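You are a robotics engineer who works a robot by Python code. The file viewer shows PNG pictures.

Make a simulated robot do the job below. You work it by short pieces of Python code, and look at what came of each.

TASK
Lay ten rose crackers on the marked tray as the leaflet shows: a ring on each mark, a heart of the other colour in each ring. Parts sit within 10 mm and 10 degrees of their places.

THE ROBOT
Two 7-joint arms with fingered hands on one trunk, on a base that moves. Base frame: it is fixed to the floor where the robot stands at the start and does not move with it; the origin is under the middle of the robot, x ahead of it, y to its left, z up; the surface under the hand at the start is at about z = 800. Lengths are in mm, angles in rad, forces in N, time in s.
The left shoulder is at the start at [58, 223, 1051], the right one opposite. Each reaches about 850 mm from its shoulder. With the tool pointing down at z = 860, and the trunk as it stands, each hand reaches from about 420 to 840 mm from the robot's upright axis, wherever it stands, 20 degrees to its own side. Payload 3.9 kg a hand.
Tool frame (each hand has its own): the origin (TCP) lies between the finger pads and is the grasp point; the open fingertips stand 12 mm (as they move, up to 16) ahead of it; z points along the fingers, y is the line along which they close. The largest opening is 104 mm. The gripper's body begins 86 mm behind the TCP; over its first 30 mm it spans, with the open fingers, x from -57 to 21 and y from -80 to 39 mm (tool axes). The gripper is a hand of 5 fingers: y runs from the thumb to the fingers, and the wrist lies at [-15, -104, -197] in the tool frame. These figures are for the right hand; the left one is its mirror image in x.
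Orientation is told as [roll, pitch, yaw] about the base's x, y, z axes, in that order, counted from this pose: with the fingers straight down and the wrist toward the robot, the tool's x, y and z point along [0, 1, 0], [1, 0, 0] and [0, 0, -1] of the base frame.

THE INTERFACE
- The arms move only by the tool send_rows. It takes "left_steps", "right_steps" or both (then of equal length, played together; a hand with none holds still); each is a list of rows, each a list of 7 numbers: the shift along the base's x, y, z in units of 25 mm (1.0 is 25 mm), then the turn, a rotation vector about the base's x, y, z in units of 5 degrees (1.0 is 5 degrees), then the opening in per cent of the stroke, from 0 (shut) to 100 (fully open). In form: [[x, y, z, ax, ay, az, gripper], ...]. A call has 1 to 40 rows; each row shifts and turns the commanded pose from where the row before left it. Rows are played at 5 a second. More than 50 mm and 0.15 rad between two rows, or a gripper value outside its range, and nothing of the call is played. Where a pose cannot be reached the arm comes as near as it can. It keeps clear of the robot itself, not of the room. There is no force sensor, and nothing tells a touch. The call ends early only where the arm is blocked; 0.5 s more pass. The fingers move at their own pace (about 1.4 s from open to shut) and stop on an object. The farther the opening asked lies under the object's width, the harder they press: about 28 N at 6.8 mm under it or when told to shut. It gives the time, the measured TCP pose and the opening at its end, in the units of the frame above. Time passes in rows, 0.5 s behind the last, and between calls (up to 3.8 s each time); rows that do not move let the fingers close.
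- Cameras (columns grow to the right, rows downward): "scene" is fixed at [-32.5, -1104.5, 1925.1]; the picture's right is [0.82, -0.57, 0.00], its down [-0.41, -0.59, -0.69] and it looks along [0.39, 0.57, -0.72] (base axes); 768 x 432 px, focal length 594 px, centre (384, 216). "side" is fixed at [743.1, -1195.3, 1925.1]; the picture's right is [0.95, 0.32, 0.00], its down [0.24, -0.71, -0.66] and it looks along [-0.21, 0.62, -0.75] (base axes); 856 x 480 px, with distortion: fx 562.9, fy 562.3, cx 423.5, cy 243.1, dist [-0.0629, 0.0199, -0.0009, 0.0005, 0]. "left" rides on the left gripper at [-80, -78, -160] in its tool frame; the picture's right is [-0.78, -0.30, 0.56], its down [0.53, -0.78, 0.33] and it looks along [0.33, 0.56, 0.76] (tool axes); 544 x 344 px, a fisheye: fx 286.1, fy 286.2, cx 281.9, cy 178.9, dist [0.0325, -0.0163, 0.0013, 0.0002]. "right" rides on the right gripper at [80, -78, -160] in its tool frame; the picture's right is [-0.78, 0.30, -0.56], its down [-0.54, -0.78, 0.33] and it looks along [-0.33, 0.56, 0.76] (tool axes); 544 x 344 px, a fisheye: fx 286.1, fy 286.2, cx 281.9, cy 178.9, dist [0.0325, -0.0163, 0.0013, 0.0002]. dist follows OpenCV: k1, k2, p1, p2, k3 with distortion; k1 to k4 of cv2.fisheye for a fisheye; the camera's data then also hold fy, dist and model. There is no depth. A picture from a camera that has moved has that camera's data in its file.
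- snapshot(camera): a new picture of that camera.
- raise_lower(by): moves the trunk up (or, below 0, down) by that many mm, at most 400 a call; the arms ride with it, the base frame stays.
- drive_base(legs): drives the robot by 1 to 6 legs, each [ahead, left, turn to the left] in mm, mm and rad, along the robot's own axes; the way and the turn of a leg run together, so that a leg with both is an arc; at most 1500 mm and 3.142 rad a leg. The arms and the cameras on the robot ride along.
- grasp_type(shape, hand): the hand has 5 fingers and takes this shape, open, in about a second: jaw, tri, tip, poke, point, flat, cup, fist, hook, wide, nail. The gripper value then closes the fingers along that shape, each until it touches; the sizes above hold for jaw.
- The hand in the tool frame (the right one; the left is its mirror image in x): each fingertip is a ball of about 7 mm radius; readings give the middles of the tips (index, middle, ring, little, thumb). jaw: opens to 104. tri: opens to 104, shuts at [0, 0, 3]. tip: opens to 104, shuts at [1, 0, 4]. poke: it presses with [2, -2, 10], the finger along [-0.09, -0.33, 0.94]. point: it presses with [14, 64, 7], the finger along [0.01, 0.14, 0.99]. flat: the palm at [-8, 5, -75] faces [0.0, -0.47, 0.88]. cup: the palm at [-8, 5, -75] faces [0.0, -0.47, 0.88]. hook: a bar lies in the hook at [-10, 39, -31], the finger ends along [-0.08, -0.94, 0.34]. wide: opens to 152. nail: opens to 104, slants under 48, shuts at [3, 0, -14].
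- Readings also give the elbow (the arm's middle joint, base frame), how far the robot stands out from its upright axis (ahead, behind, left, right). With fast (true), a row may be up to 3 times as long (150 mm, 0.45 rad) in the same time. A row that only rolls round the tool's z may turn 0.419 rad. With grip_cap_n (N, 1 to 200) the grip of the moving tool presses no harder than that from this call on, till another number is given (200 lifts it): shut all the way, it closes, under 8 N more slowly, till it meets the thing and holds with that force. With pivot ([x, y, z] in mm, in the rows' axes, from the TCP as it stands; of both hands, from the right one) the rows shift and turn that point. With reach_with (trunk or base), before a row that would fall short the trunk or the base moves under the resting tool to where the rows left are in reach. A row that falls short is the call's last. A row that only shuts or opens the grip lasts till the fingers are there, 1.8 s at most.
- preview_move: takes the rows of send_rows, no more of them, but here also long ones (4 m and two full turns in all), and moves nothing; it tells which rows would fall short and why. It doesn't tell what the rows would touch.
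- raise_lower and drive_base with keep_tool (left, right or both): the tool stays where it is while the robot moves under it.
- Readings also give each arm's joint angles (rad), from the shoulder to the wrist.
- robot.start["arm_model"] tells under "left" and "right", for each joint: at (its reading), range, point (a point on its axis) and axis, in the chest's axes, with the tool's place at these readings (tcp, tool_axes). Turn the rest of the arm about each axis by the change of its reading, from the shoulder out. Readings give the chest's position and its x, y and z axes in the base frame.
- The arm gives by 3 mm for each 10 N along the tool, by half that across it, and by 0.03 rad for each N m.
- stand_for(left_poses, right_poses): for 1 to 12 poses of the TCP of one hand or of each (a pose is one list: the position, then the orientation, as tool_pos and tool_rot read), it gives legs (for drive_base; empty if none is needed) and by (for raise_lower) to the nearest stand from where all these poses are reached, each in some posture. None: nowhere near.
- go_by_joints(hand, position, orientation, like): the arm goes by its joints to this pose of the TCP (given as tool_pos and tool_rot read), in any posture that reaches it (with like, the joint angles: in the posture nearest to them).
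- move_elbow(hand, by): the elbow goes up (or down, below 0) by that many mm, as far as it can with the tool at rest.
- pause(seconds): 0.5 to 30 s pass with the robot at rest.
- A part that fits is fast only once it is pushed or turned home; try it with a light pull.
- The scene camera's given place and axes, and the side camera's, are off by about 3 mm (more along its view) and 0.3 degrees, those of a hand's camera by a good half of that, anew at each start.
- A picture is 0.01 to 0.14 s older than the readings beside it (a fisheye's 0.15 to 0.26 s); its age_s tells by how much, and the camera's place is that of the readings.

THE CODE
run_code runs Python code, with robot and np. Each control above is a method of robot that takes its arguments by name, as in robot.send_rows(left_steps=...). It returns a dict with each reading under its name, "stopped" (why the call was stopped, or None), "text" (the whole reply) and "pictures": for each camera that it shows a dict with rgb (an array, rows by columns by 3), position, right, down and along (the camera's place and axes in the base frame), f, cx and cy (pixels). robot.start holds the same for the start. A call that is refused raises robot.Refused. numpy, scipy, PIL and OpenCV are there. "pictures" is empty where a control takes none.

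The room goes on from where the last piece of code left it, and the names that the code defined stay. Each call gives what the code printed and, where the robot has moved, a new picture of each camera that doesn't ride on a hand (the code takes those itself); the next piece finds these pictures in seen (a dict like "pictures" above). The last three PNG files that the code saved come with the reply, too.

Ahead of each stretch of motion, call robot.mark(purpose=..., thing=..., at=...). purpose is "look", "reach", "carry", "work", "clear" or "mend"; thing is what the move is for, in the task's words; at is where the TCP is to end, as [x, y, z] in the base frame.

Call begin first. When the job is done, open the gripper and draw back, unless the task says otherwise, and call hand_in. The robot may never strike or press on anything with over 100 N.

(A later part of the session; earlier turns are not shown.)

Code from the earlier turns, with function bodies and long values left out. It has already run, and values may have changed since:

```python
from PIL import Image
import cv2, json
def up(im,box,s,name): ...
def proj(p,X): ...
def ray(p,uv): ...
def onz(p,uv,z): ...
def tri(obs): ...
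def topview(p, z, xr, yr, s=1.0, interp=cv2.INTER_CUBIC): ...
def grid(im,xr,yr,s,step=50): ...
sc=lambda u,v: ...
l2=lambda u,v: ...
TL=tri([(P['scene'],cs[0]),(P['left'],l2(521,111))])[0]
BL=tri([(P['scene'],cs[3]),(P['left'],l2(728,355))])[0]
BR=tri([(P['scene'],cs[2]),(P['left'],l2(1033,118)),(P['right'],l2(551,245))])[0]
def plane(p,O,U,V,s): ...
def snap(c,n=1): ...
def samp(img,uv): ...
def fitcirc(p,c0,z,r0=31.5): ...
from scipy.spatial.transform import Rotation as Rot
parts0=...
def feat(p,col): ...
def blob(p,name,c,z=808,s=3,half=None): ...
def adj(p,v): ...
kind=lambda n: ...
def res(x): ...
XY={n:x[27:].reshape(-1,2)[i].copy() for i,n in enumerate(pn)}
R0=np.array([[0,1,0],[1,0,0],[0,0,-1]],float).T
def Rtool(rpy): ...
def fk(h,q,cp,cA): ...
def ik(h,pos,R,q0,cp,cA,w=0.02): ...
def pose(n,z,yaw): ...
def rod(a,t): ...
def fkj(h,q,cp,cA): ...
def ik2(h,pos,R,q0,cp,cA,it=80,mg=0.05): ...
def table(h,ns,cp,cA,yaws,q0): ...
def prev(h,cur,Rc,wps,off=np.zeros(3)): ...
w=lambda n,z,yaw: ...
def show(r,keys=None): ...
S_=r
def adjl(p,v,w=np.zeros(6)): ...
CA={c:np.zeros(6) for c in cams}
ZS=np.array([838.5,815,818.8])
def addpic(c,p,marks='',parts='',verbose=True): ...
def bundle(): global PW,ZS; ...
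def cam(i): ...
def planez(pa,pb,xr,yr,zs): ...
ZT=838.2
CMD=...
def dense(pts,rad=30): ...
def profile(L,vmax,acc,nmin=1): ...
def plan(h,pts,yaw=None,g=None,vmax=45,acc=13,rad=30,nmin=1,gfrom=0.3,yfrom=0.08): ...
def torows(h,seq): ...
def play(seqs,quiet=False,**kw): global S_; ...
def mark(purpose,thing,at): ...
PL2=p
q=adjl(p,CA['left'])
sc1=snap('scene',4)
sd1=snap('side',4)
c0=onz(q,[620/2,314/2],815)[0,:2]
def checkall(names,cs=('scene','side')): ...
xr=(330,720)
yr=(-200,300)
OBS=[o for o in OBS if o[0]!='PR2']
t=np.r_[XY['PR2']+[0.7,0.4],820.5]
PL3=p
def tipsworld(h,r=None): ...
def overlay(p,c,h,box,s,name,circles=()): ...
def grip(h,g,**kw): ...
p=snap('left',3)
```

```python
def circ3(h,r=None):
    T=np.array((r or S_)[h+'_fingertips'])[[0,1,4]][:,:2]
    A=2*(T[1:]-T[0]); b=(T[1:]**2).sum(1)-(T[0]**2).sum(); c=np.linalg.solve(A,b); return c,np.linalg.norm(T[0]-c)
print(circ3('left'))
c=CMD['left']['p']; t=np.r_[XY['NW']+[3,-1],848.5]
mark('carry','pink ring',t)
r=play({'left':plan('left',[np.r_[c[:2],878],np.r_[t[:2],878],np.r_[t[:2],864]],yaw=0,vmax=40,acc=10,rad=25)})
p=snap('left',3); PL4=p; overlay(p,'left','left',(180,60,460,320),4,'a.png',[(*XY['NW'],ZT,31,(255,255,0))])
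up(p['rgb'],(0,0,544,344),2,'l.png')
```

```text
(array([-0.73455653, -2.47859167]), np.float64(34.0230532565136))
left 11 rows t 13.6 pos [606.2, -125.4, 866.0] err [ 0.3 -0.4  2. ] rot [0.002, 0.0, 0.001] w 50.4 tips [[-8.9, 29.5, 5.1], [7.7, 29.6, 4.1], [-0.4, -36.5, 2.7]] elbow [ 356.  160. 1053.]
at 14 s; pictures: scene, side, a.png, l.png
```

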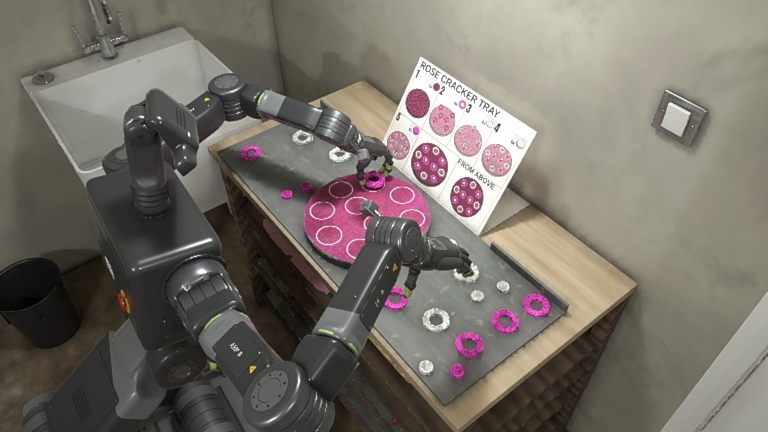

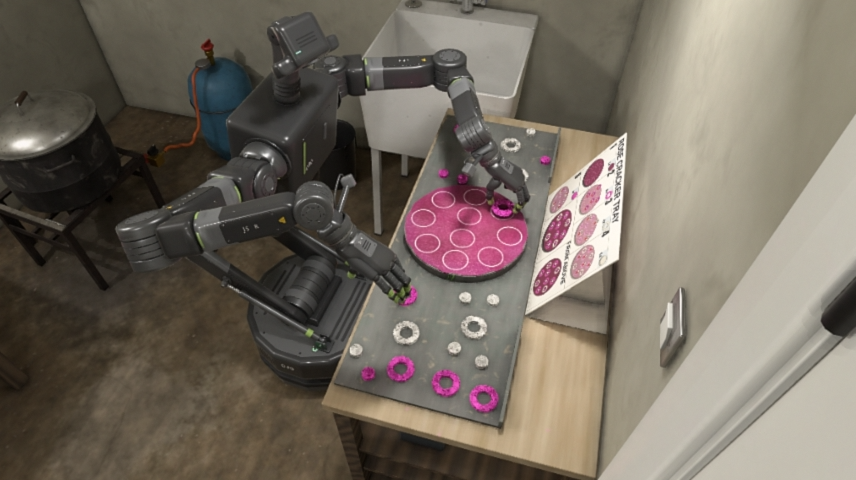

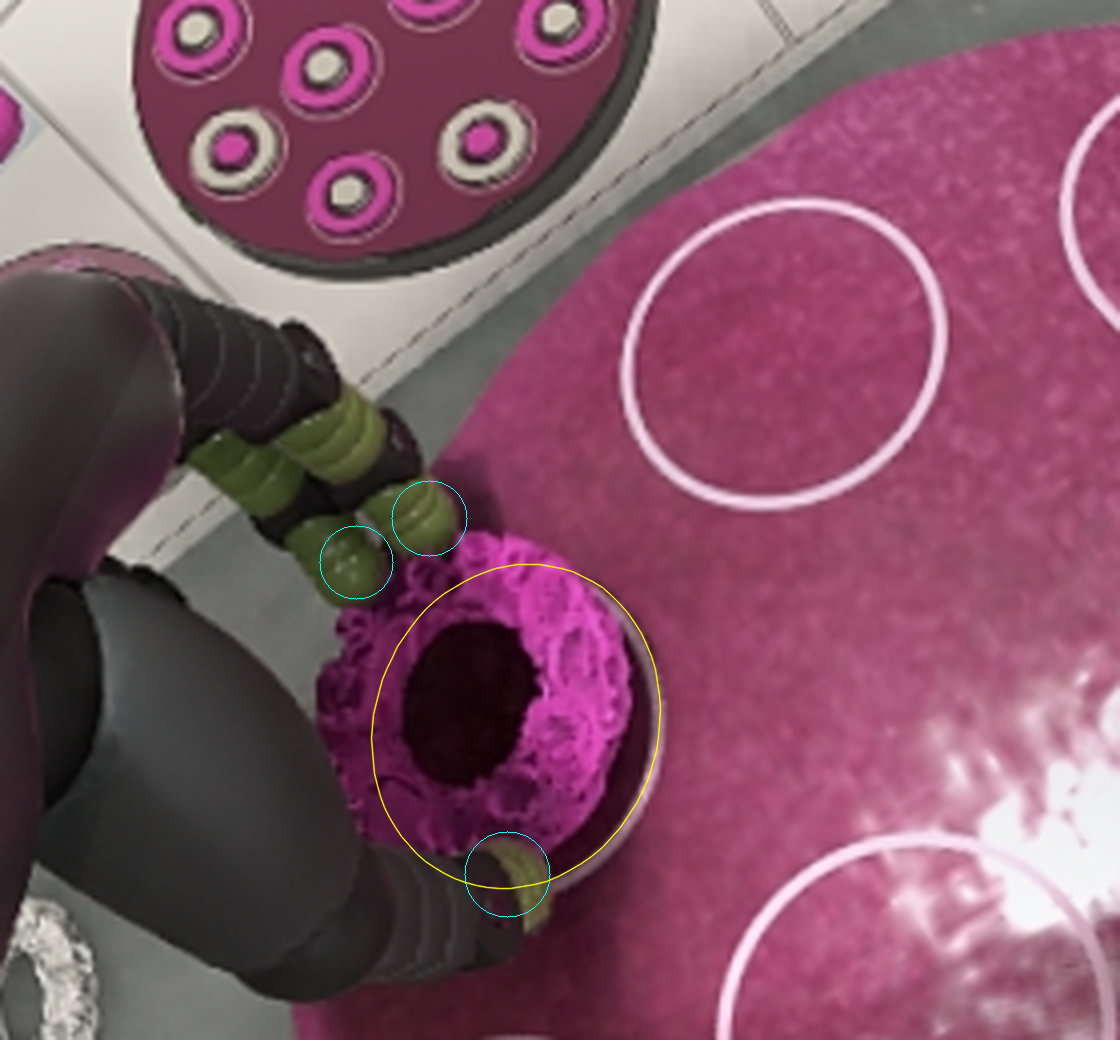

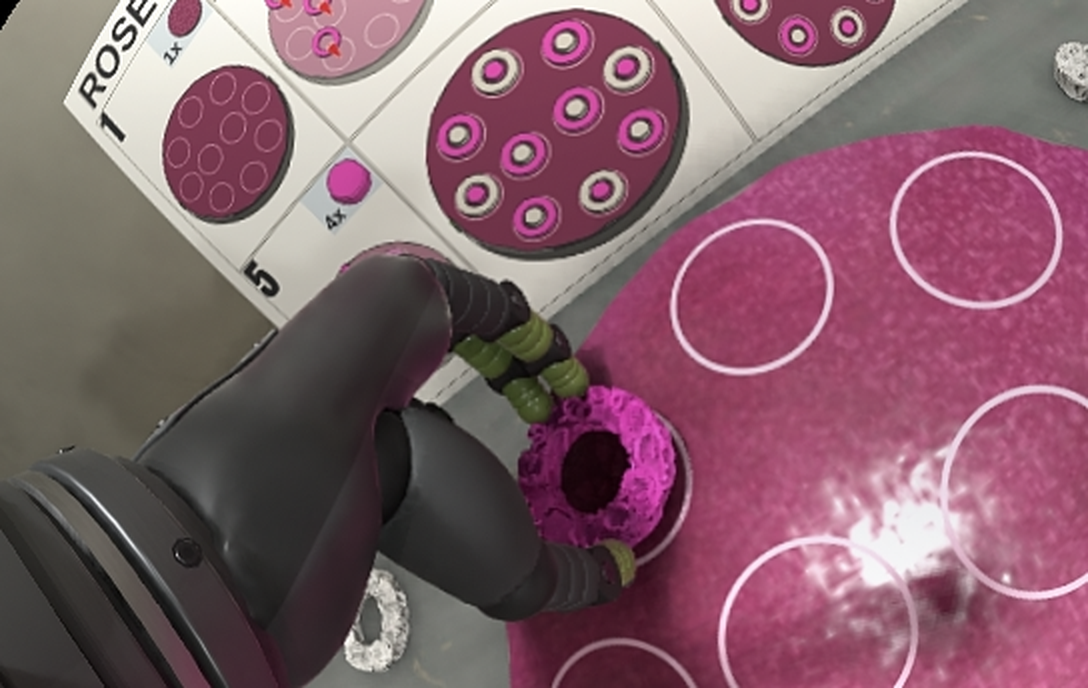

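```python
addpic('left',PL4,'N NE IE IW')
bundle()
# leaflet close-up
q=adjl(PL4,CA['left']); im=plane(q,TL+(BL-TL)*0.52+(BR-BL)*0.25,(BR-BL)*0.36,(BL-TL)*0.45,7); Image.fromarray(im).save('b.png')
cc,_=circ3('left'); off=(Rtool([0,0,0])@np.r_[cc,0])[:2]; print(off,XY['NW'])
t=np.r_[XY['NW']-off,848.3]
mark('carry','pink ring',t)
r=play({'left':plan('left',[t],vmax=8,acc=5)})
p=snap('left',2); overlay(p,'left','left',(180,120,420,320),4,'a.png',[(*XY['NW'],ZT,31,(255,255,0))])
```

```text
N [-1.6  1.4] 30.92 75
NE [-1.7  2.3] 30.78 74
IE [-1.2  1.7] 30.8 34
IW [-1.1  1.3] 30.89 35
z [838.5 815.3 818.9] [1.5 1.7 1.6] rms 0.37
scene [-0.7  0.2 -1.7] [ 0.15 -0.14  0.3 ] [2.5 2.4 2.4]
side [ 0.2 -2.1  2.1] [-0.09  0.1   0.1 ] [2.5 2.8 2.6]
left [ 0.3  0.3 -0.5] [-0.03  0.09  0.03] [1.3 1.3 1.4]
right [ 0.4 -0.6  1.2] [-0.05  0.02 -0.2 ] [1.3 1.3 1.4]
[-2.95319212 -0.40419764] [ 602.50461277 -123.66281272]
left 4 rows t 14.7 pos [603.9, -123.8, 850.2] err [-1.6 -0.5  1.9] rot [0.002, -0.001, 0.001] w 50.3 tips [[-8.9, 29.5, 5.1], [9.1, 29.0, 3.8], [-0.4, -36.5, 2.7]] elbow [ 355.  160. 1046.]
at 15 s; pictures: scene, side, b.png, a.png
```

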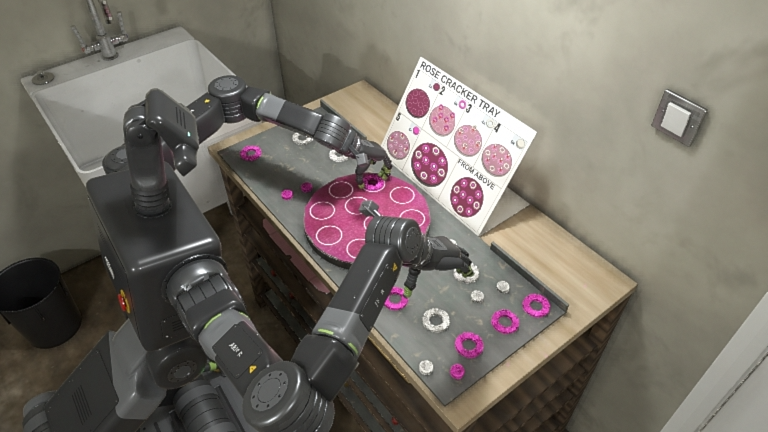

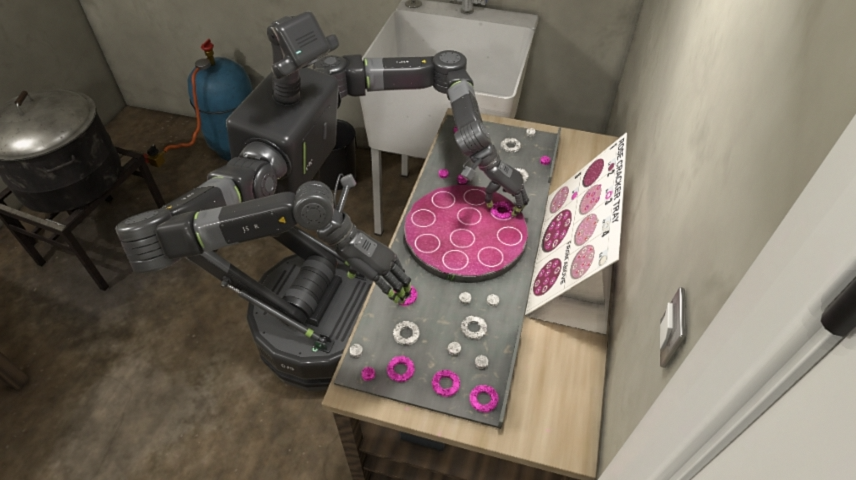

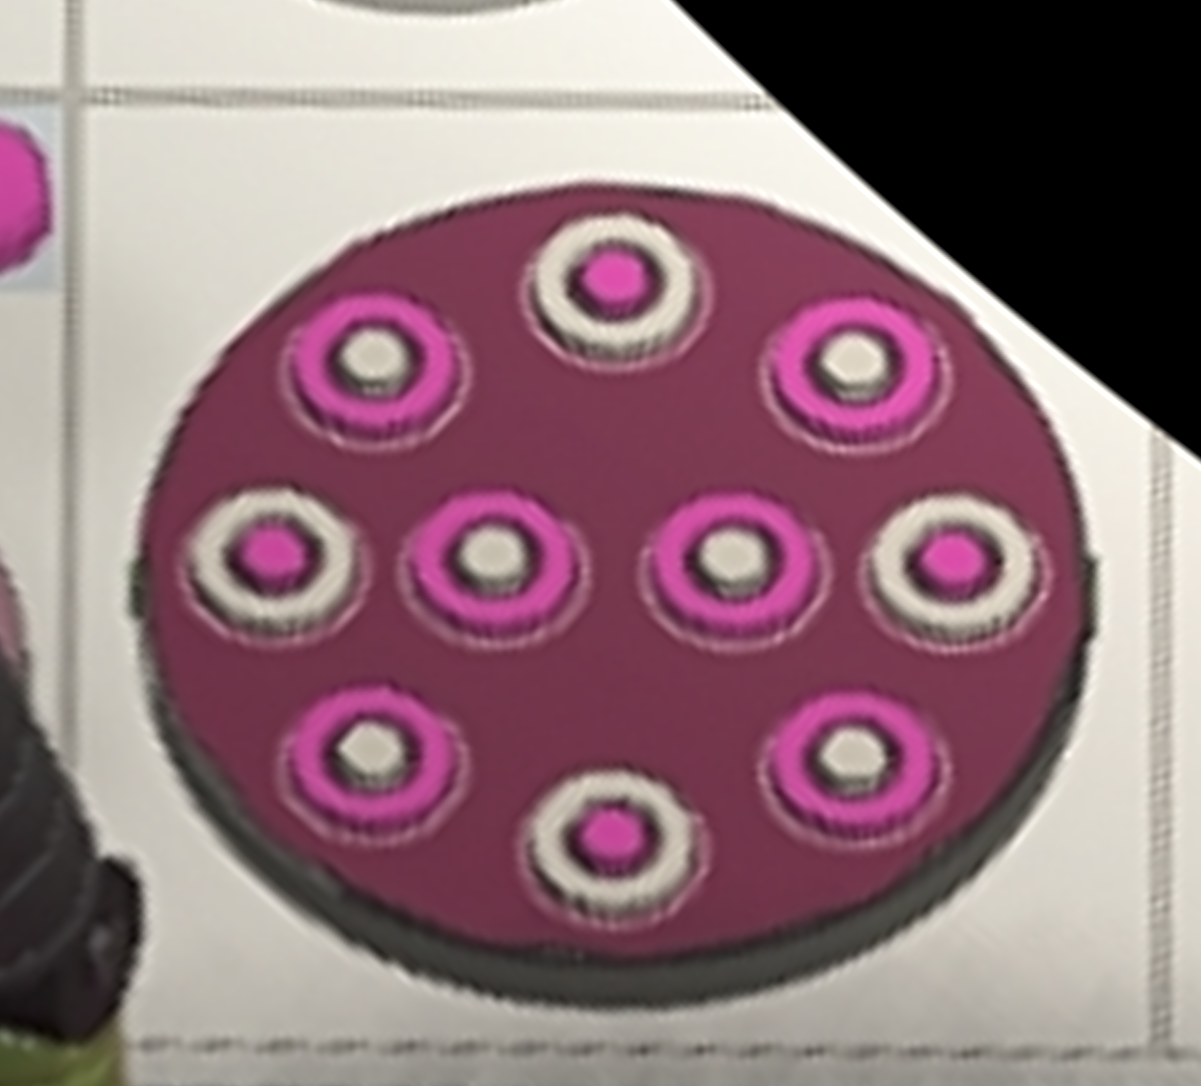

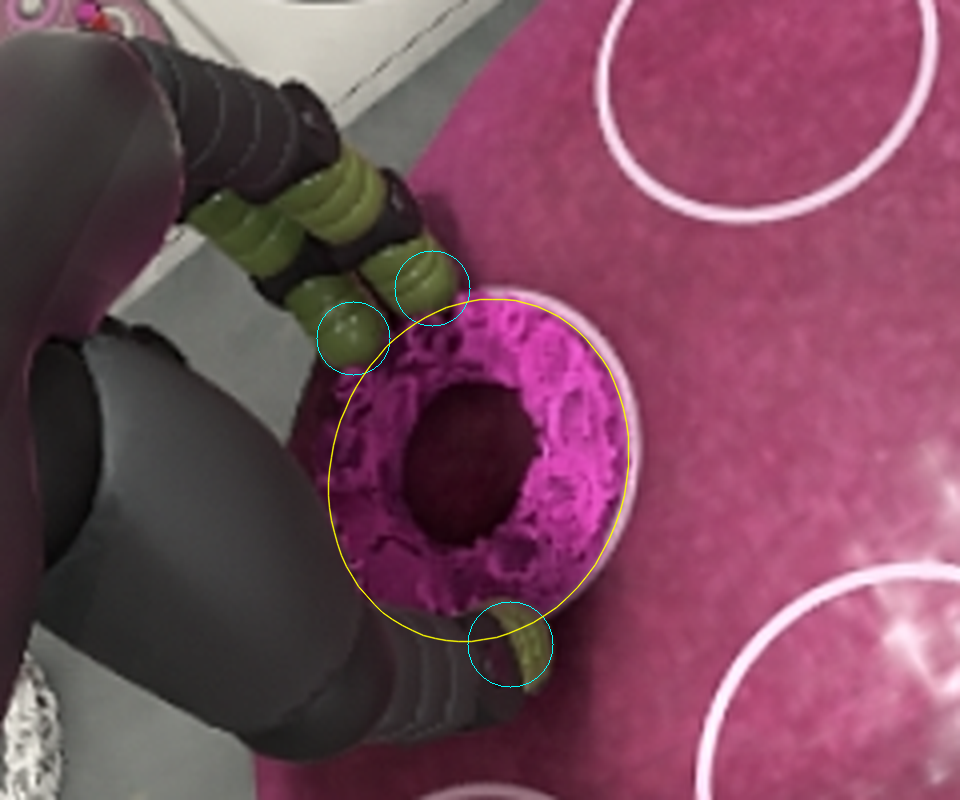

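```python
ERR={'left':np.array([-0.6,0.3,1.8]),'right':np.zeros(3)}
def release(h,thing,g=70,zup=880):
    c=CMD[h]; t=np.r_[c['p'][:2],zup]; mark('clear',thing,t)
    seq=[(c['p'],c['yaw'],g)]+[(a,b,g) for a,b,_ in plan(h,[t],vmax=20,acc=9)]
    return play({h:seq})
def reach(h,n,thing,yaw,g,zpre=850,zvia=882,zg=822):
    c=CMD[h]['p']; t=np.r_[XY[n],zpre]-ERR[h]; mark('reach',thing,np.r_[XY[n],zg])
    return play({h:plan(h,[np.r_[t[:2],max(zvia,zpre+10)],t],yaw=yaw,g=g,rad=35)})
release('left','pink ring')
p=snap('left',2); RP={'NW':p}; i1=overlay(p,'left',None,(200,100,440,320),4,'a.png',[(*XY['NW'],ZT,31,(255,255,0))])
reach('left','PR1','pink ring',10,74)
p=snap('left',2); overlay(p,'left','left',(200,100,440,320),4,'b.png',[(*XY['PR1'],815,30,(255,255,0))])
print(blob(adjl(p,CA['left']),'PR1',XY['PR1'],815.3),XY['PR1'])
```

```text
left 5 rows t 17.1 pos [603.4, -122.4, 880.7] err [-2.1  0.9  0.7] rot [0.002, 0.0, 0.001] w 72.8 tips [[-9.3, 43.2, 4.6], [9.4, 44.1, 4.0], [-0.3, -45.0, 2.8]] elbow [ 354.  159. 1064.]
left 13 rows t 20.9 pos [399.7, 210.8, 849.2] err [0.3 1.9 1. ] rot [0.001, 0.002, 0.174] w 76.1 tips [[-8.7, 45.1, 4.3], [8.7, 45.4, 4.1], [0.4, -46.1, 3.5]] elbow [  25.  346. 1050.]
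(array([399.41043873, 209.0678277 ]), array([60.13168443, 62.04500608]), np.float64(28.991025690474174)) [398.82472209 209.226588  ]
at 21 s; pictures: scene, side, a.png, b.png
```

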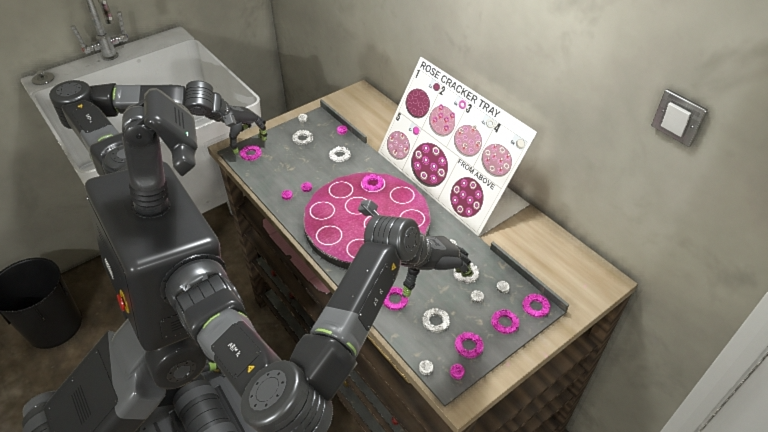

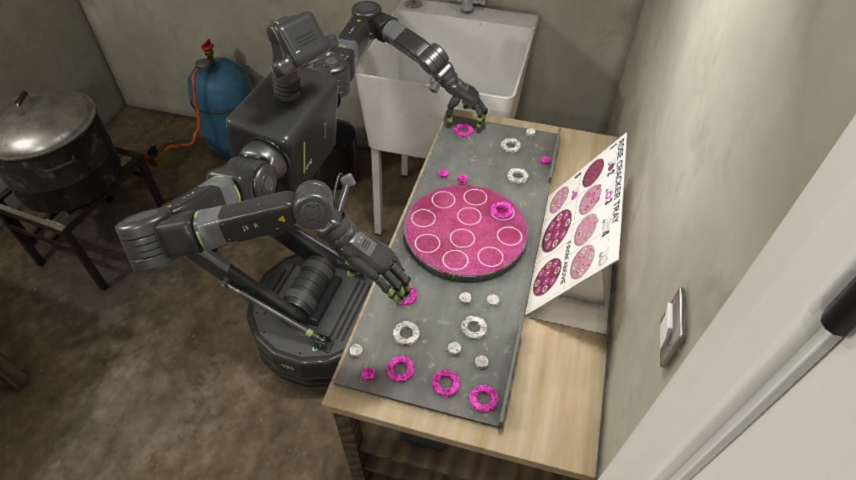

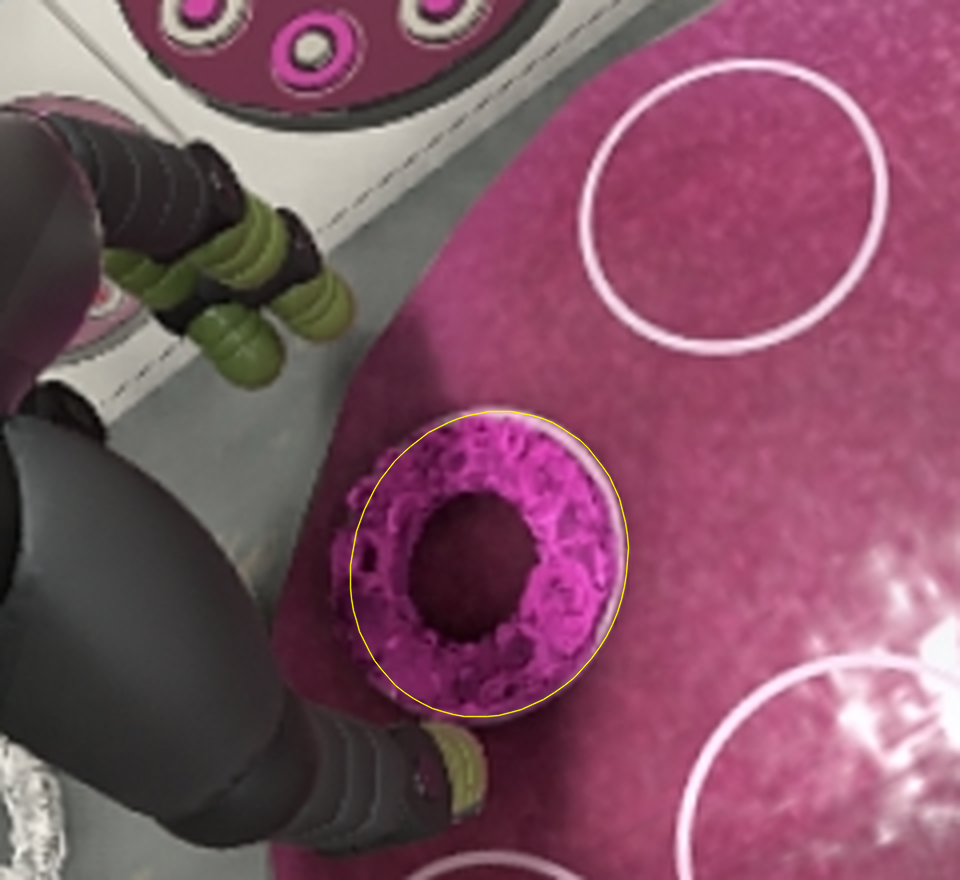

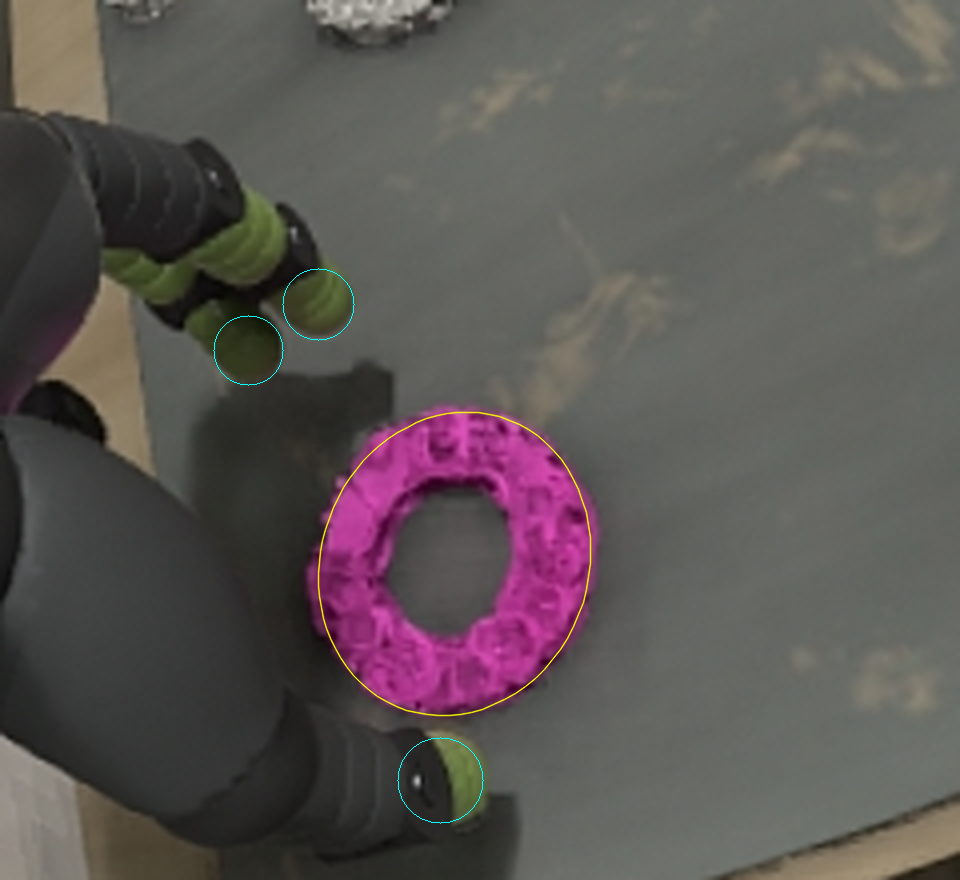

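```python
def Rz(yaw): return Rtool([0,0,np.radians(yaw)])
def grasp(h,xy,thing,zg=822.,fwd=1.5,cap=5):
    c=CMD[h]; t=np.r_[np.array(xy)+(Rz(c['yaw'])@[0,fwd,0])[:2],zg]; mark('reach',thing,t); t=t-ERR[h]
    pts=[t] if np.linalg.norm(t[:2]-c['p'][:2])<4 else [np.r_[t[:2],c['p'][2]-3],t]
    seq=plan(h,pts,vmax=14,acc=7,rad=8); seq+=[(t,c['yaw'],c['g']),(t,c['yaw'],0)]
    r=play({h:seq},grip_cap_n=cap); cc,R=circ3(h); print('grip circle',np.round(cc,1),round(R,1)); return cc,R
def carry(h,xy,thing,yaw,zend,zvia=882,dy=-0.4,zat=None):
    c=CMD[h]['p']; cc,R=circ3(h); off=(Rz(yaw)@np.r_[cc[0],cc[1]+dy,0])[:2]
    t=np.r_[np.array(xy)-off,zend]; mark('carry',thing,np.r_[t[:2],zat or zend]); t=t-ERR[h]
    seq=plan(h,[np.r_[c[:2],zvia],np.r_[t[:2],zvia],t+[0,0,4]],yaw=yaw,vmax=42,acc=10,rad=25)
    seq+=[(t+[0,0,1.5],yaw,0),(t,yaw,0)]
    r=play({h:seq}); print('grip circle',circ3(h)); return r
cc,R=grasp('left',[399.2,209.1],'pink ring')
assert 31<R<38
carry('left',XY['SW'],'pink ring',-5,850.4)
p=snap('left',2); overlay(p,'left','left',(180,100,440,320),4,'a.png',[(*XY['SW'],ZT,31,(255,255,0))]);
```

```text
left 6 rows t 23.3 pos [400.3, 208.4, 820.0] err [-1.  -0.7 -0.2] rot [0.002, 0.002, 0.174] w 54.2 tips [[-8.9, 34.4, 4.1], [8.9, 34.7, 3.9], [0.4, -35.0, 2.9]] elbow [  31.  347. 1054.]
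grip circle [0.6 0.3] 35.3
left 16 rows t 27.4 pos [440.4, -134.1, 849.7] err [ 1.1 -0.7  1.1] rot [0.001, -0.004, -0.087] w 52.5 tips [[-8.9, 34.4, 4.1], [9.4, 33.7, 3.7], [-0.1, -33.9, 3.9]] elbow [ 338.  190. 1050.]
grip circle (array([-1.02577368,  0.69763092]), np.float64(34.61001476386145))
at 27 s; pictures: scene, side, a.png
```

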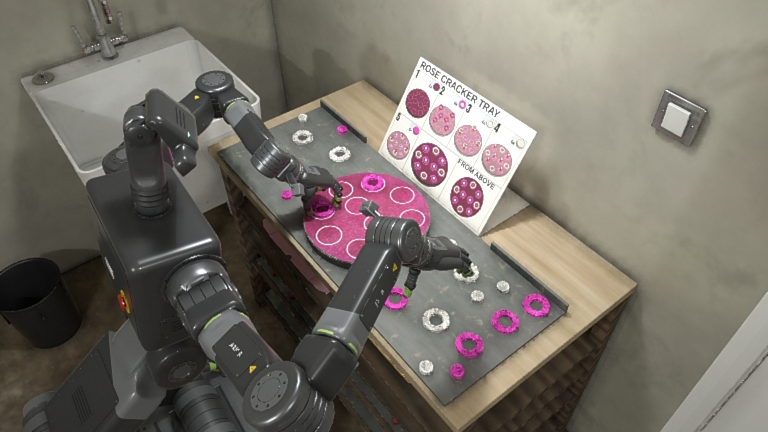

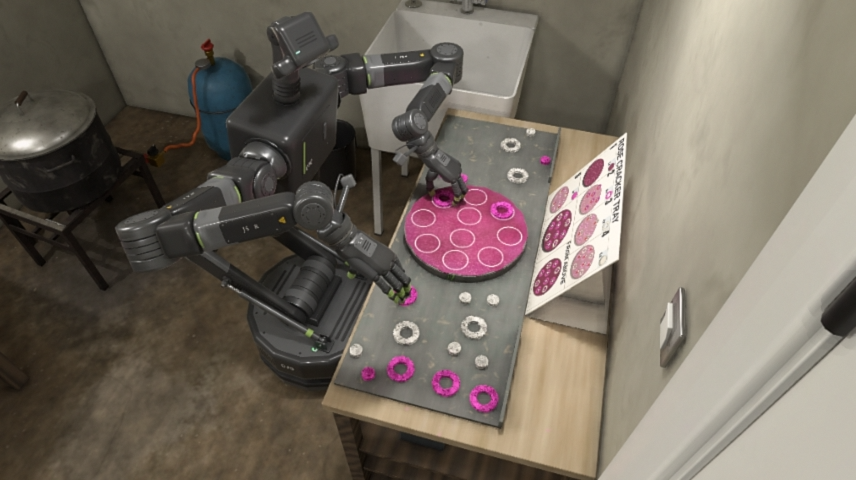

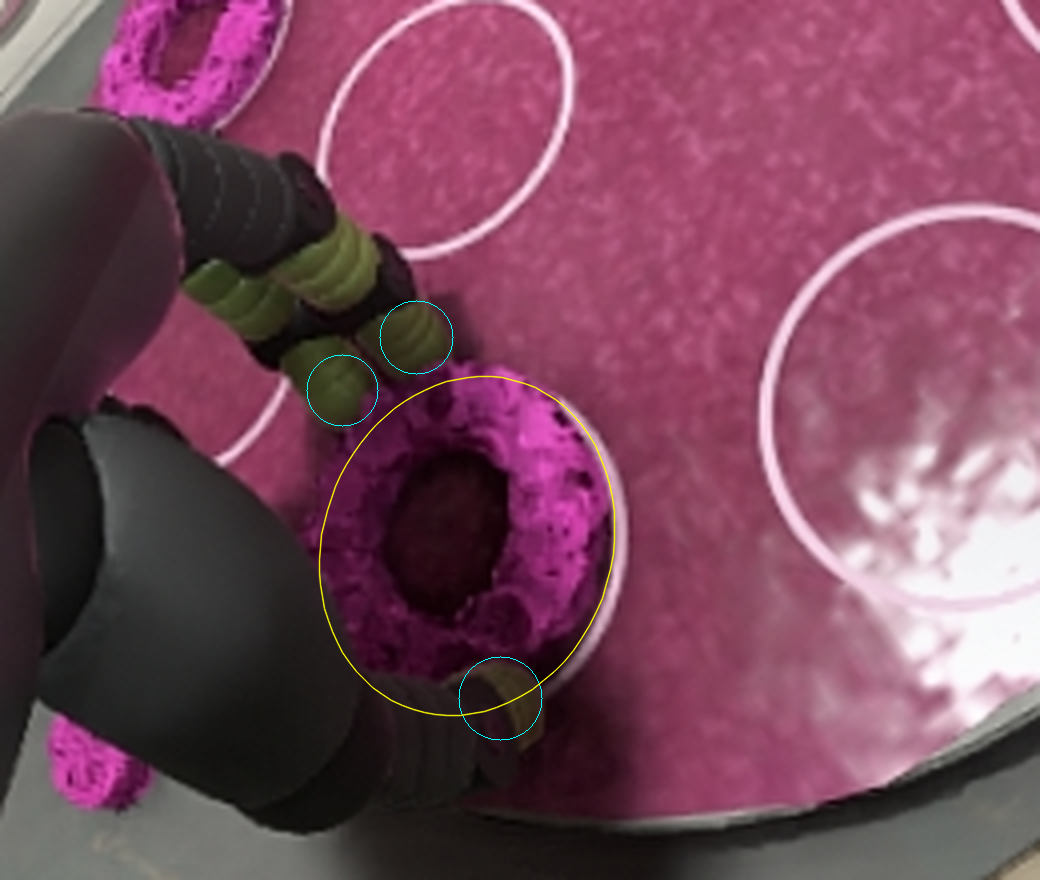

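```python
ERR['left']=np.array([-0.3,0.3,1.3])
release('left','pink ring')
p=snap('left',2); RP['SW']=p; overlay(p,'left',None,(200,100,440,320),4,'a.png',[(*XY['SW'],ZT,31,(255,255,0))])
t=np.r_[XY['WR1'],885]; mark('clear','pink ring',t)
r=play({'left':plan('left',[t-ERR['left']],yaw=5,g=74)})
cp=np.array(r['chest position']); cA=np.array(r['chest axes']); q0=np.array(r['right_joint angles'])
q1,e,er,ps=ik2('right',np.r_[XY['PR3'],880],Rz(0),np.array([1.5,1.25,-1.4,2.3,0.9,-1.3,1.2]),cp,cA); print(np.round(q1,2),e,ps[3])
for s in np.linspace(0,1,9):
    X,Rq,ps,_=fkj('right',q0+(q1-q0)*s,cp,cA); print(np.round(X),np.round(np.degrees(Rot.from_matrix(Rq@R0.T).as_rotvec())),np.round(ps[3]))
```

```text
left 5 rows t 29.6 pos [439.9, -134.3, 879.8] err [ 0.6 -0.9 -0.2] rot [0.001, -0.002, -0.087] w 73.2 tips [[-8.6, 43.4, 4.4], [8.9, 43.9, 4.0], [-0.8, -44.5, 4.3]] elbow [ 337.  195. 1066.]
left 11 rows t 32.3 pos [556.4, 190.0, 883.2] err [-1.1  2.8 -0.5] rot [-0.001, -0.002, 0.086] w 76.6 tips [[-9.1, 46.2, 4.4], [8.1, 45.0, 3.2], [-0.7, -46.4, 2.8]] elbow [ 176.  327. 1050.]
[ 1.61  1.23 -1.33  2.33  1.04 -1.39  1.12] 0.038308180226661256 [ 183.12366951 -725.52033888 1042.65872013]
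[ 435. -576. 1027.] [-0.  0.  0.] [  64. -727. 1179.]
[ 425. -596.  998.] [ 2.  1. -5.] [  51. -738. 1148.]
[ 418. -600.  969.] [ 5.  2. -8.] [  49. -745. 1117.]
[ 417. -590.  940.] [  7.   3. -10.] [  56. -750. 1087.]
[ 421. -570.  917.] [  8.   4. -10.] [  72. -751. 1062.]
[ 426. -541.  899.] [ 8.  4. -8.] [  95. -749. 1044.]
[ 432. -510.  887.] [ 6.  3. -6.] [ 123. -744. 1034.]
[ 437. -479.  881.] [ 4.  2. -3.] [ 153. -736. 1033.]
[ 441. -452.  880.] [ 0. -0.  0.] [ 183. -726. 1043.]
at 32 s; pictures: scene, side, a.png
```

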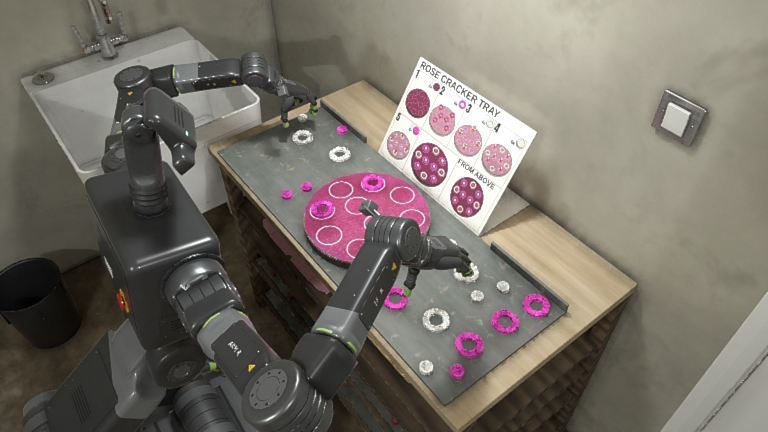

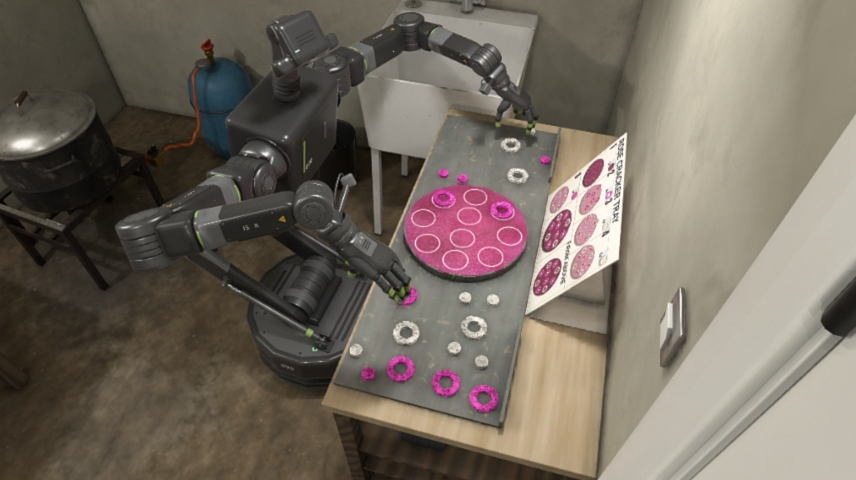

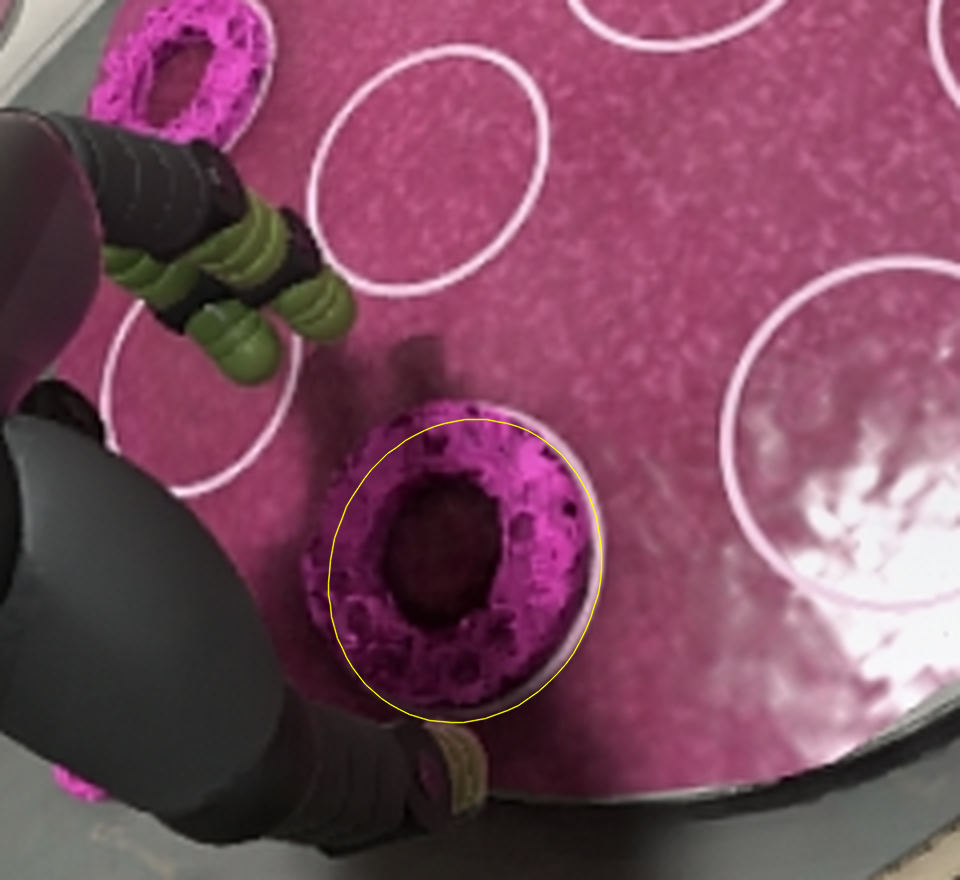

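```python
mark('reach','pink ring',np.r_[XY['PR3'],822])
r=robot.grasp_type(shape='tri',hand='right')
t=np.r_[XY['PR3'],885]
r=robot.go_by_joints(hand='right',position=[float(v) for v in t],orientation=[0,0,0],like=[float(v) for v in q1]); S_=r; show(r,['right','stopped','chest pos'])
CMD['right']=dict(p=t.copy(),yaw=0.,g=100.)
p=snap('right',3); PR2_=p; up(p['rgb'],(0,0,544,344),2,'r.png')
print(blob(adjl(p,CA['right']),'PR3',XY['PR3'],815.3),XY['PR3'])
print(prev('right',t,Rz(0),[w('PR3',822,0),w('IW',850,0),w('PR4',822,0),w('SE',850,0),w('PR5',822,-20),w('IE',850,0),w('PR6',822,-60),w('NE',850,-10),w('N',850,0),w('S',850,10),w('SW',850,10),w('WH6',825,0)]))
```

```text
stopped None
right_tool_pos [439.8, -451.8, 885.8]
right_tool_rot [0.002, 0.006, -0.001]
right_gripper_width 102.0
right_shape tri
right_fingertips [[9.1, 58.1, 2.8], [-9.5, 60.5, 4.1], [-25.1, -7.7, -55.0], [-36.5, -8.6, -62.3], [0.1, -60.1, 2.2]]
right_joint angles [1.587, 1.225, -1.257, 2.344, 1.077, -1.435, 1.114]
right_elbow [185.8, -726.5, 1036.3]
chest position [20.9, -201.4, 1054.2]
(array([ 440.24752902, -451.66850327]), array([59.27128952, 61.7875358 ]), np.float64(30.158206977910417)) [ 441.13812401 -451.55737067]
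every row is in reach
right fingertips at the last pose, as now bent (base frame): [[449.0, -623.0, 822.0], [450.0, -641.0, 821.0], [384.0, -657.0, 880.0], [382.0, -668.0, 887.0], [331.0, -632.0, 823.0]]
at 37 s; pictures: scene, side, r.png
```

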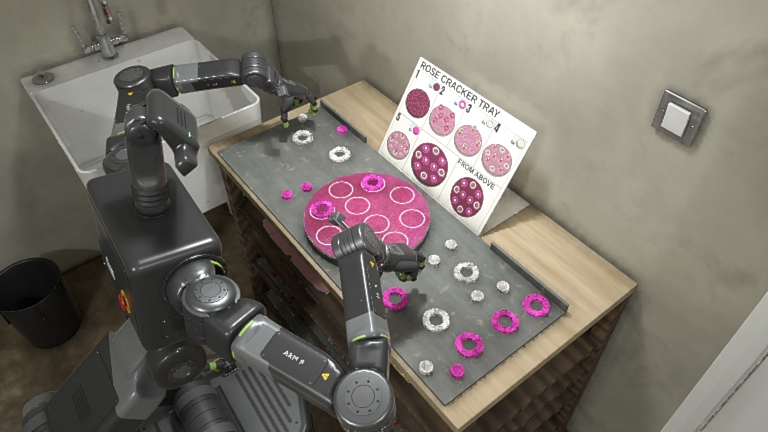

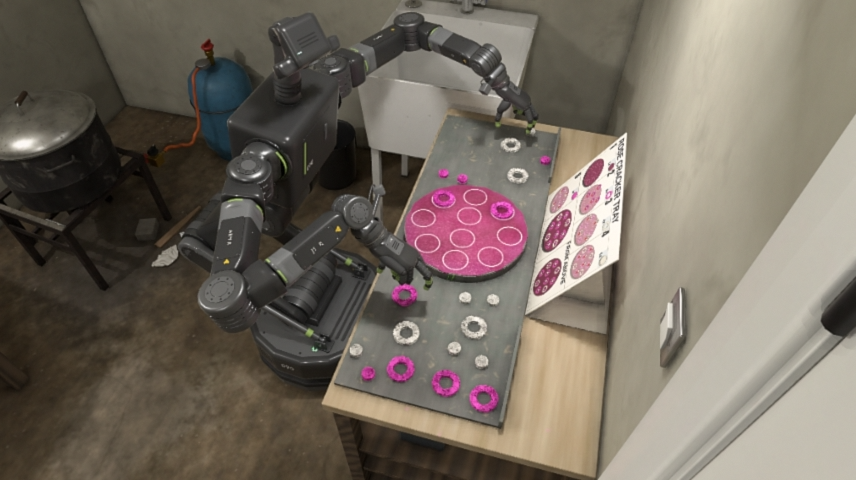

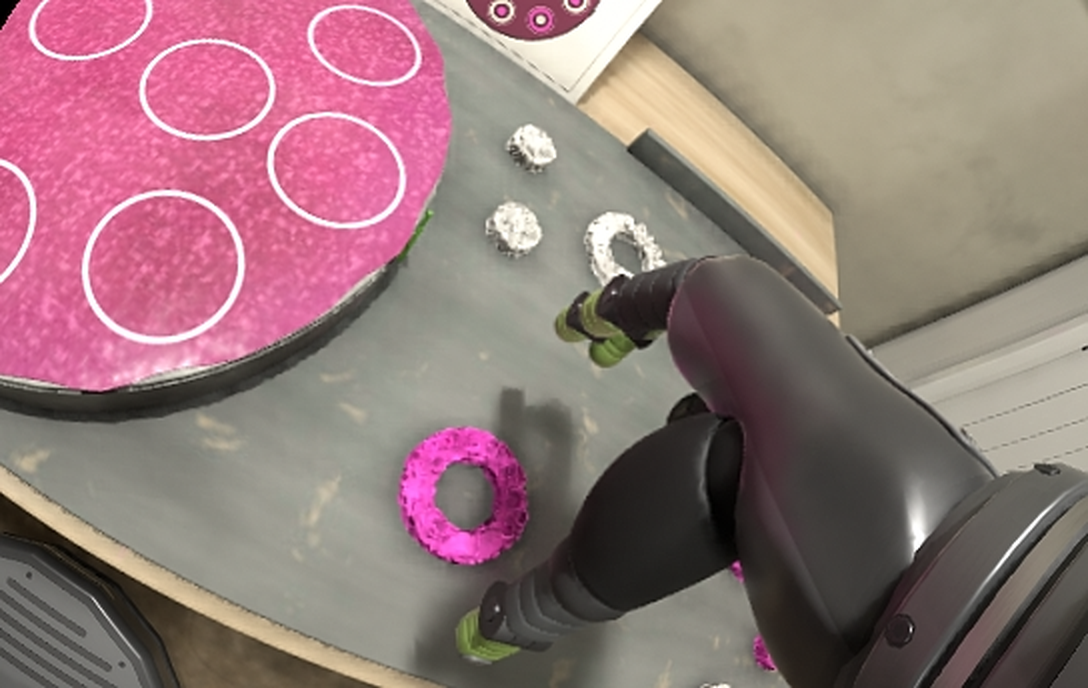

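```python
addpic('right',PR2_,'SE E IE NE','PR3 WH2 WH3')
ERR['right']=np.array([-0.5,0,0.6])
def grasp(h,xy,thing,zg=821.5,fwd=1.0,cap=5,g=None):
    c=CMD[h]; g=g or c['g']; t=np.r_[np.array(xy)+(Rz(c['yaw'])@[0,fwd,0])[:2],zg]; mark('reach',thing,t); t=t-ERR[h]
    pts=[t] if np.linalg.norm(t[:2]-c['p'][:2])<4 else [np.r_[t[:2],c['p'][2]-3],t]
    seq=plan(h,pts,vmax=18,acc=7,rad=8,g=g,gfrom=0); seq+=[(t,c['yaw'],g),(t,c['yaw'],0)]
    r=play({h:seq},grip_cap_n=cap); cc,R=circ3(h); print('grip circle',np.round(cc,1),round(R,1)); return cc,R
cc,R=grasp('right',[440.7,-451.6],'pink ring',g=74)
p=snap('right',1); overlay(p,'right','right',(150,130,370,330),4,'b.png');
assert 31<R<38
carry('right',XY['IW'],'pink ring',5,849.7)
p=snap('right',2); overlay(p,'right','right',(120,100,380,330),4,'a.png',[(*XY['IW'],ZT,31,(255,255,0))]);
```

```text
SE [-1.2 -0.8] 31.06 79
E [-0.9 -0.9] 31.04 77
IE [-1.  -0.8] 31.03 79
NE [-0.8 -1. ] 30.98 74
PR3 [-0.9 -0.1] [59.2 61.8] 30.2
WH2 [ 1.2 -1.3] [30.5 31.6] 3.5
WH3 [ 0.1 -1.6] [29.7 31. ] 0.0
right 8 rows t 40.1 pos [441.9, -451.8, 821.8] err [-0.3 -0.2  0.9] rot [0.002, 0.006, -0.001] w 52.6 tips [[8.9, 31.9, 4.5], [-9.5, 32.9, 3.9], [0.2, -34.7, 2.5]] elbow [ 183. -728. 1014.]
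grip circle [-2.1 -0.5] 34.2
right 15 rows t 43.3 pos [522.4, -167.4, 848.9] err [-1.5 -0.4 -0.2] rot [0.001, -0.001, 0.087] w 51.9 tips [[8.9, 31.9, 4.5], [-9.5, 32.9, 3.9], [0.2, -34.7, 2.5]] elbow [ 377. -490. 1011.]
grip circle (array([-2.0898172 , -0.53263649]), np.float64(34.244006656833854))
at 43 s; pictures: scene, side, b.png, a.png
```

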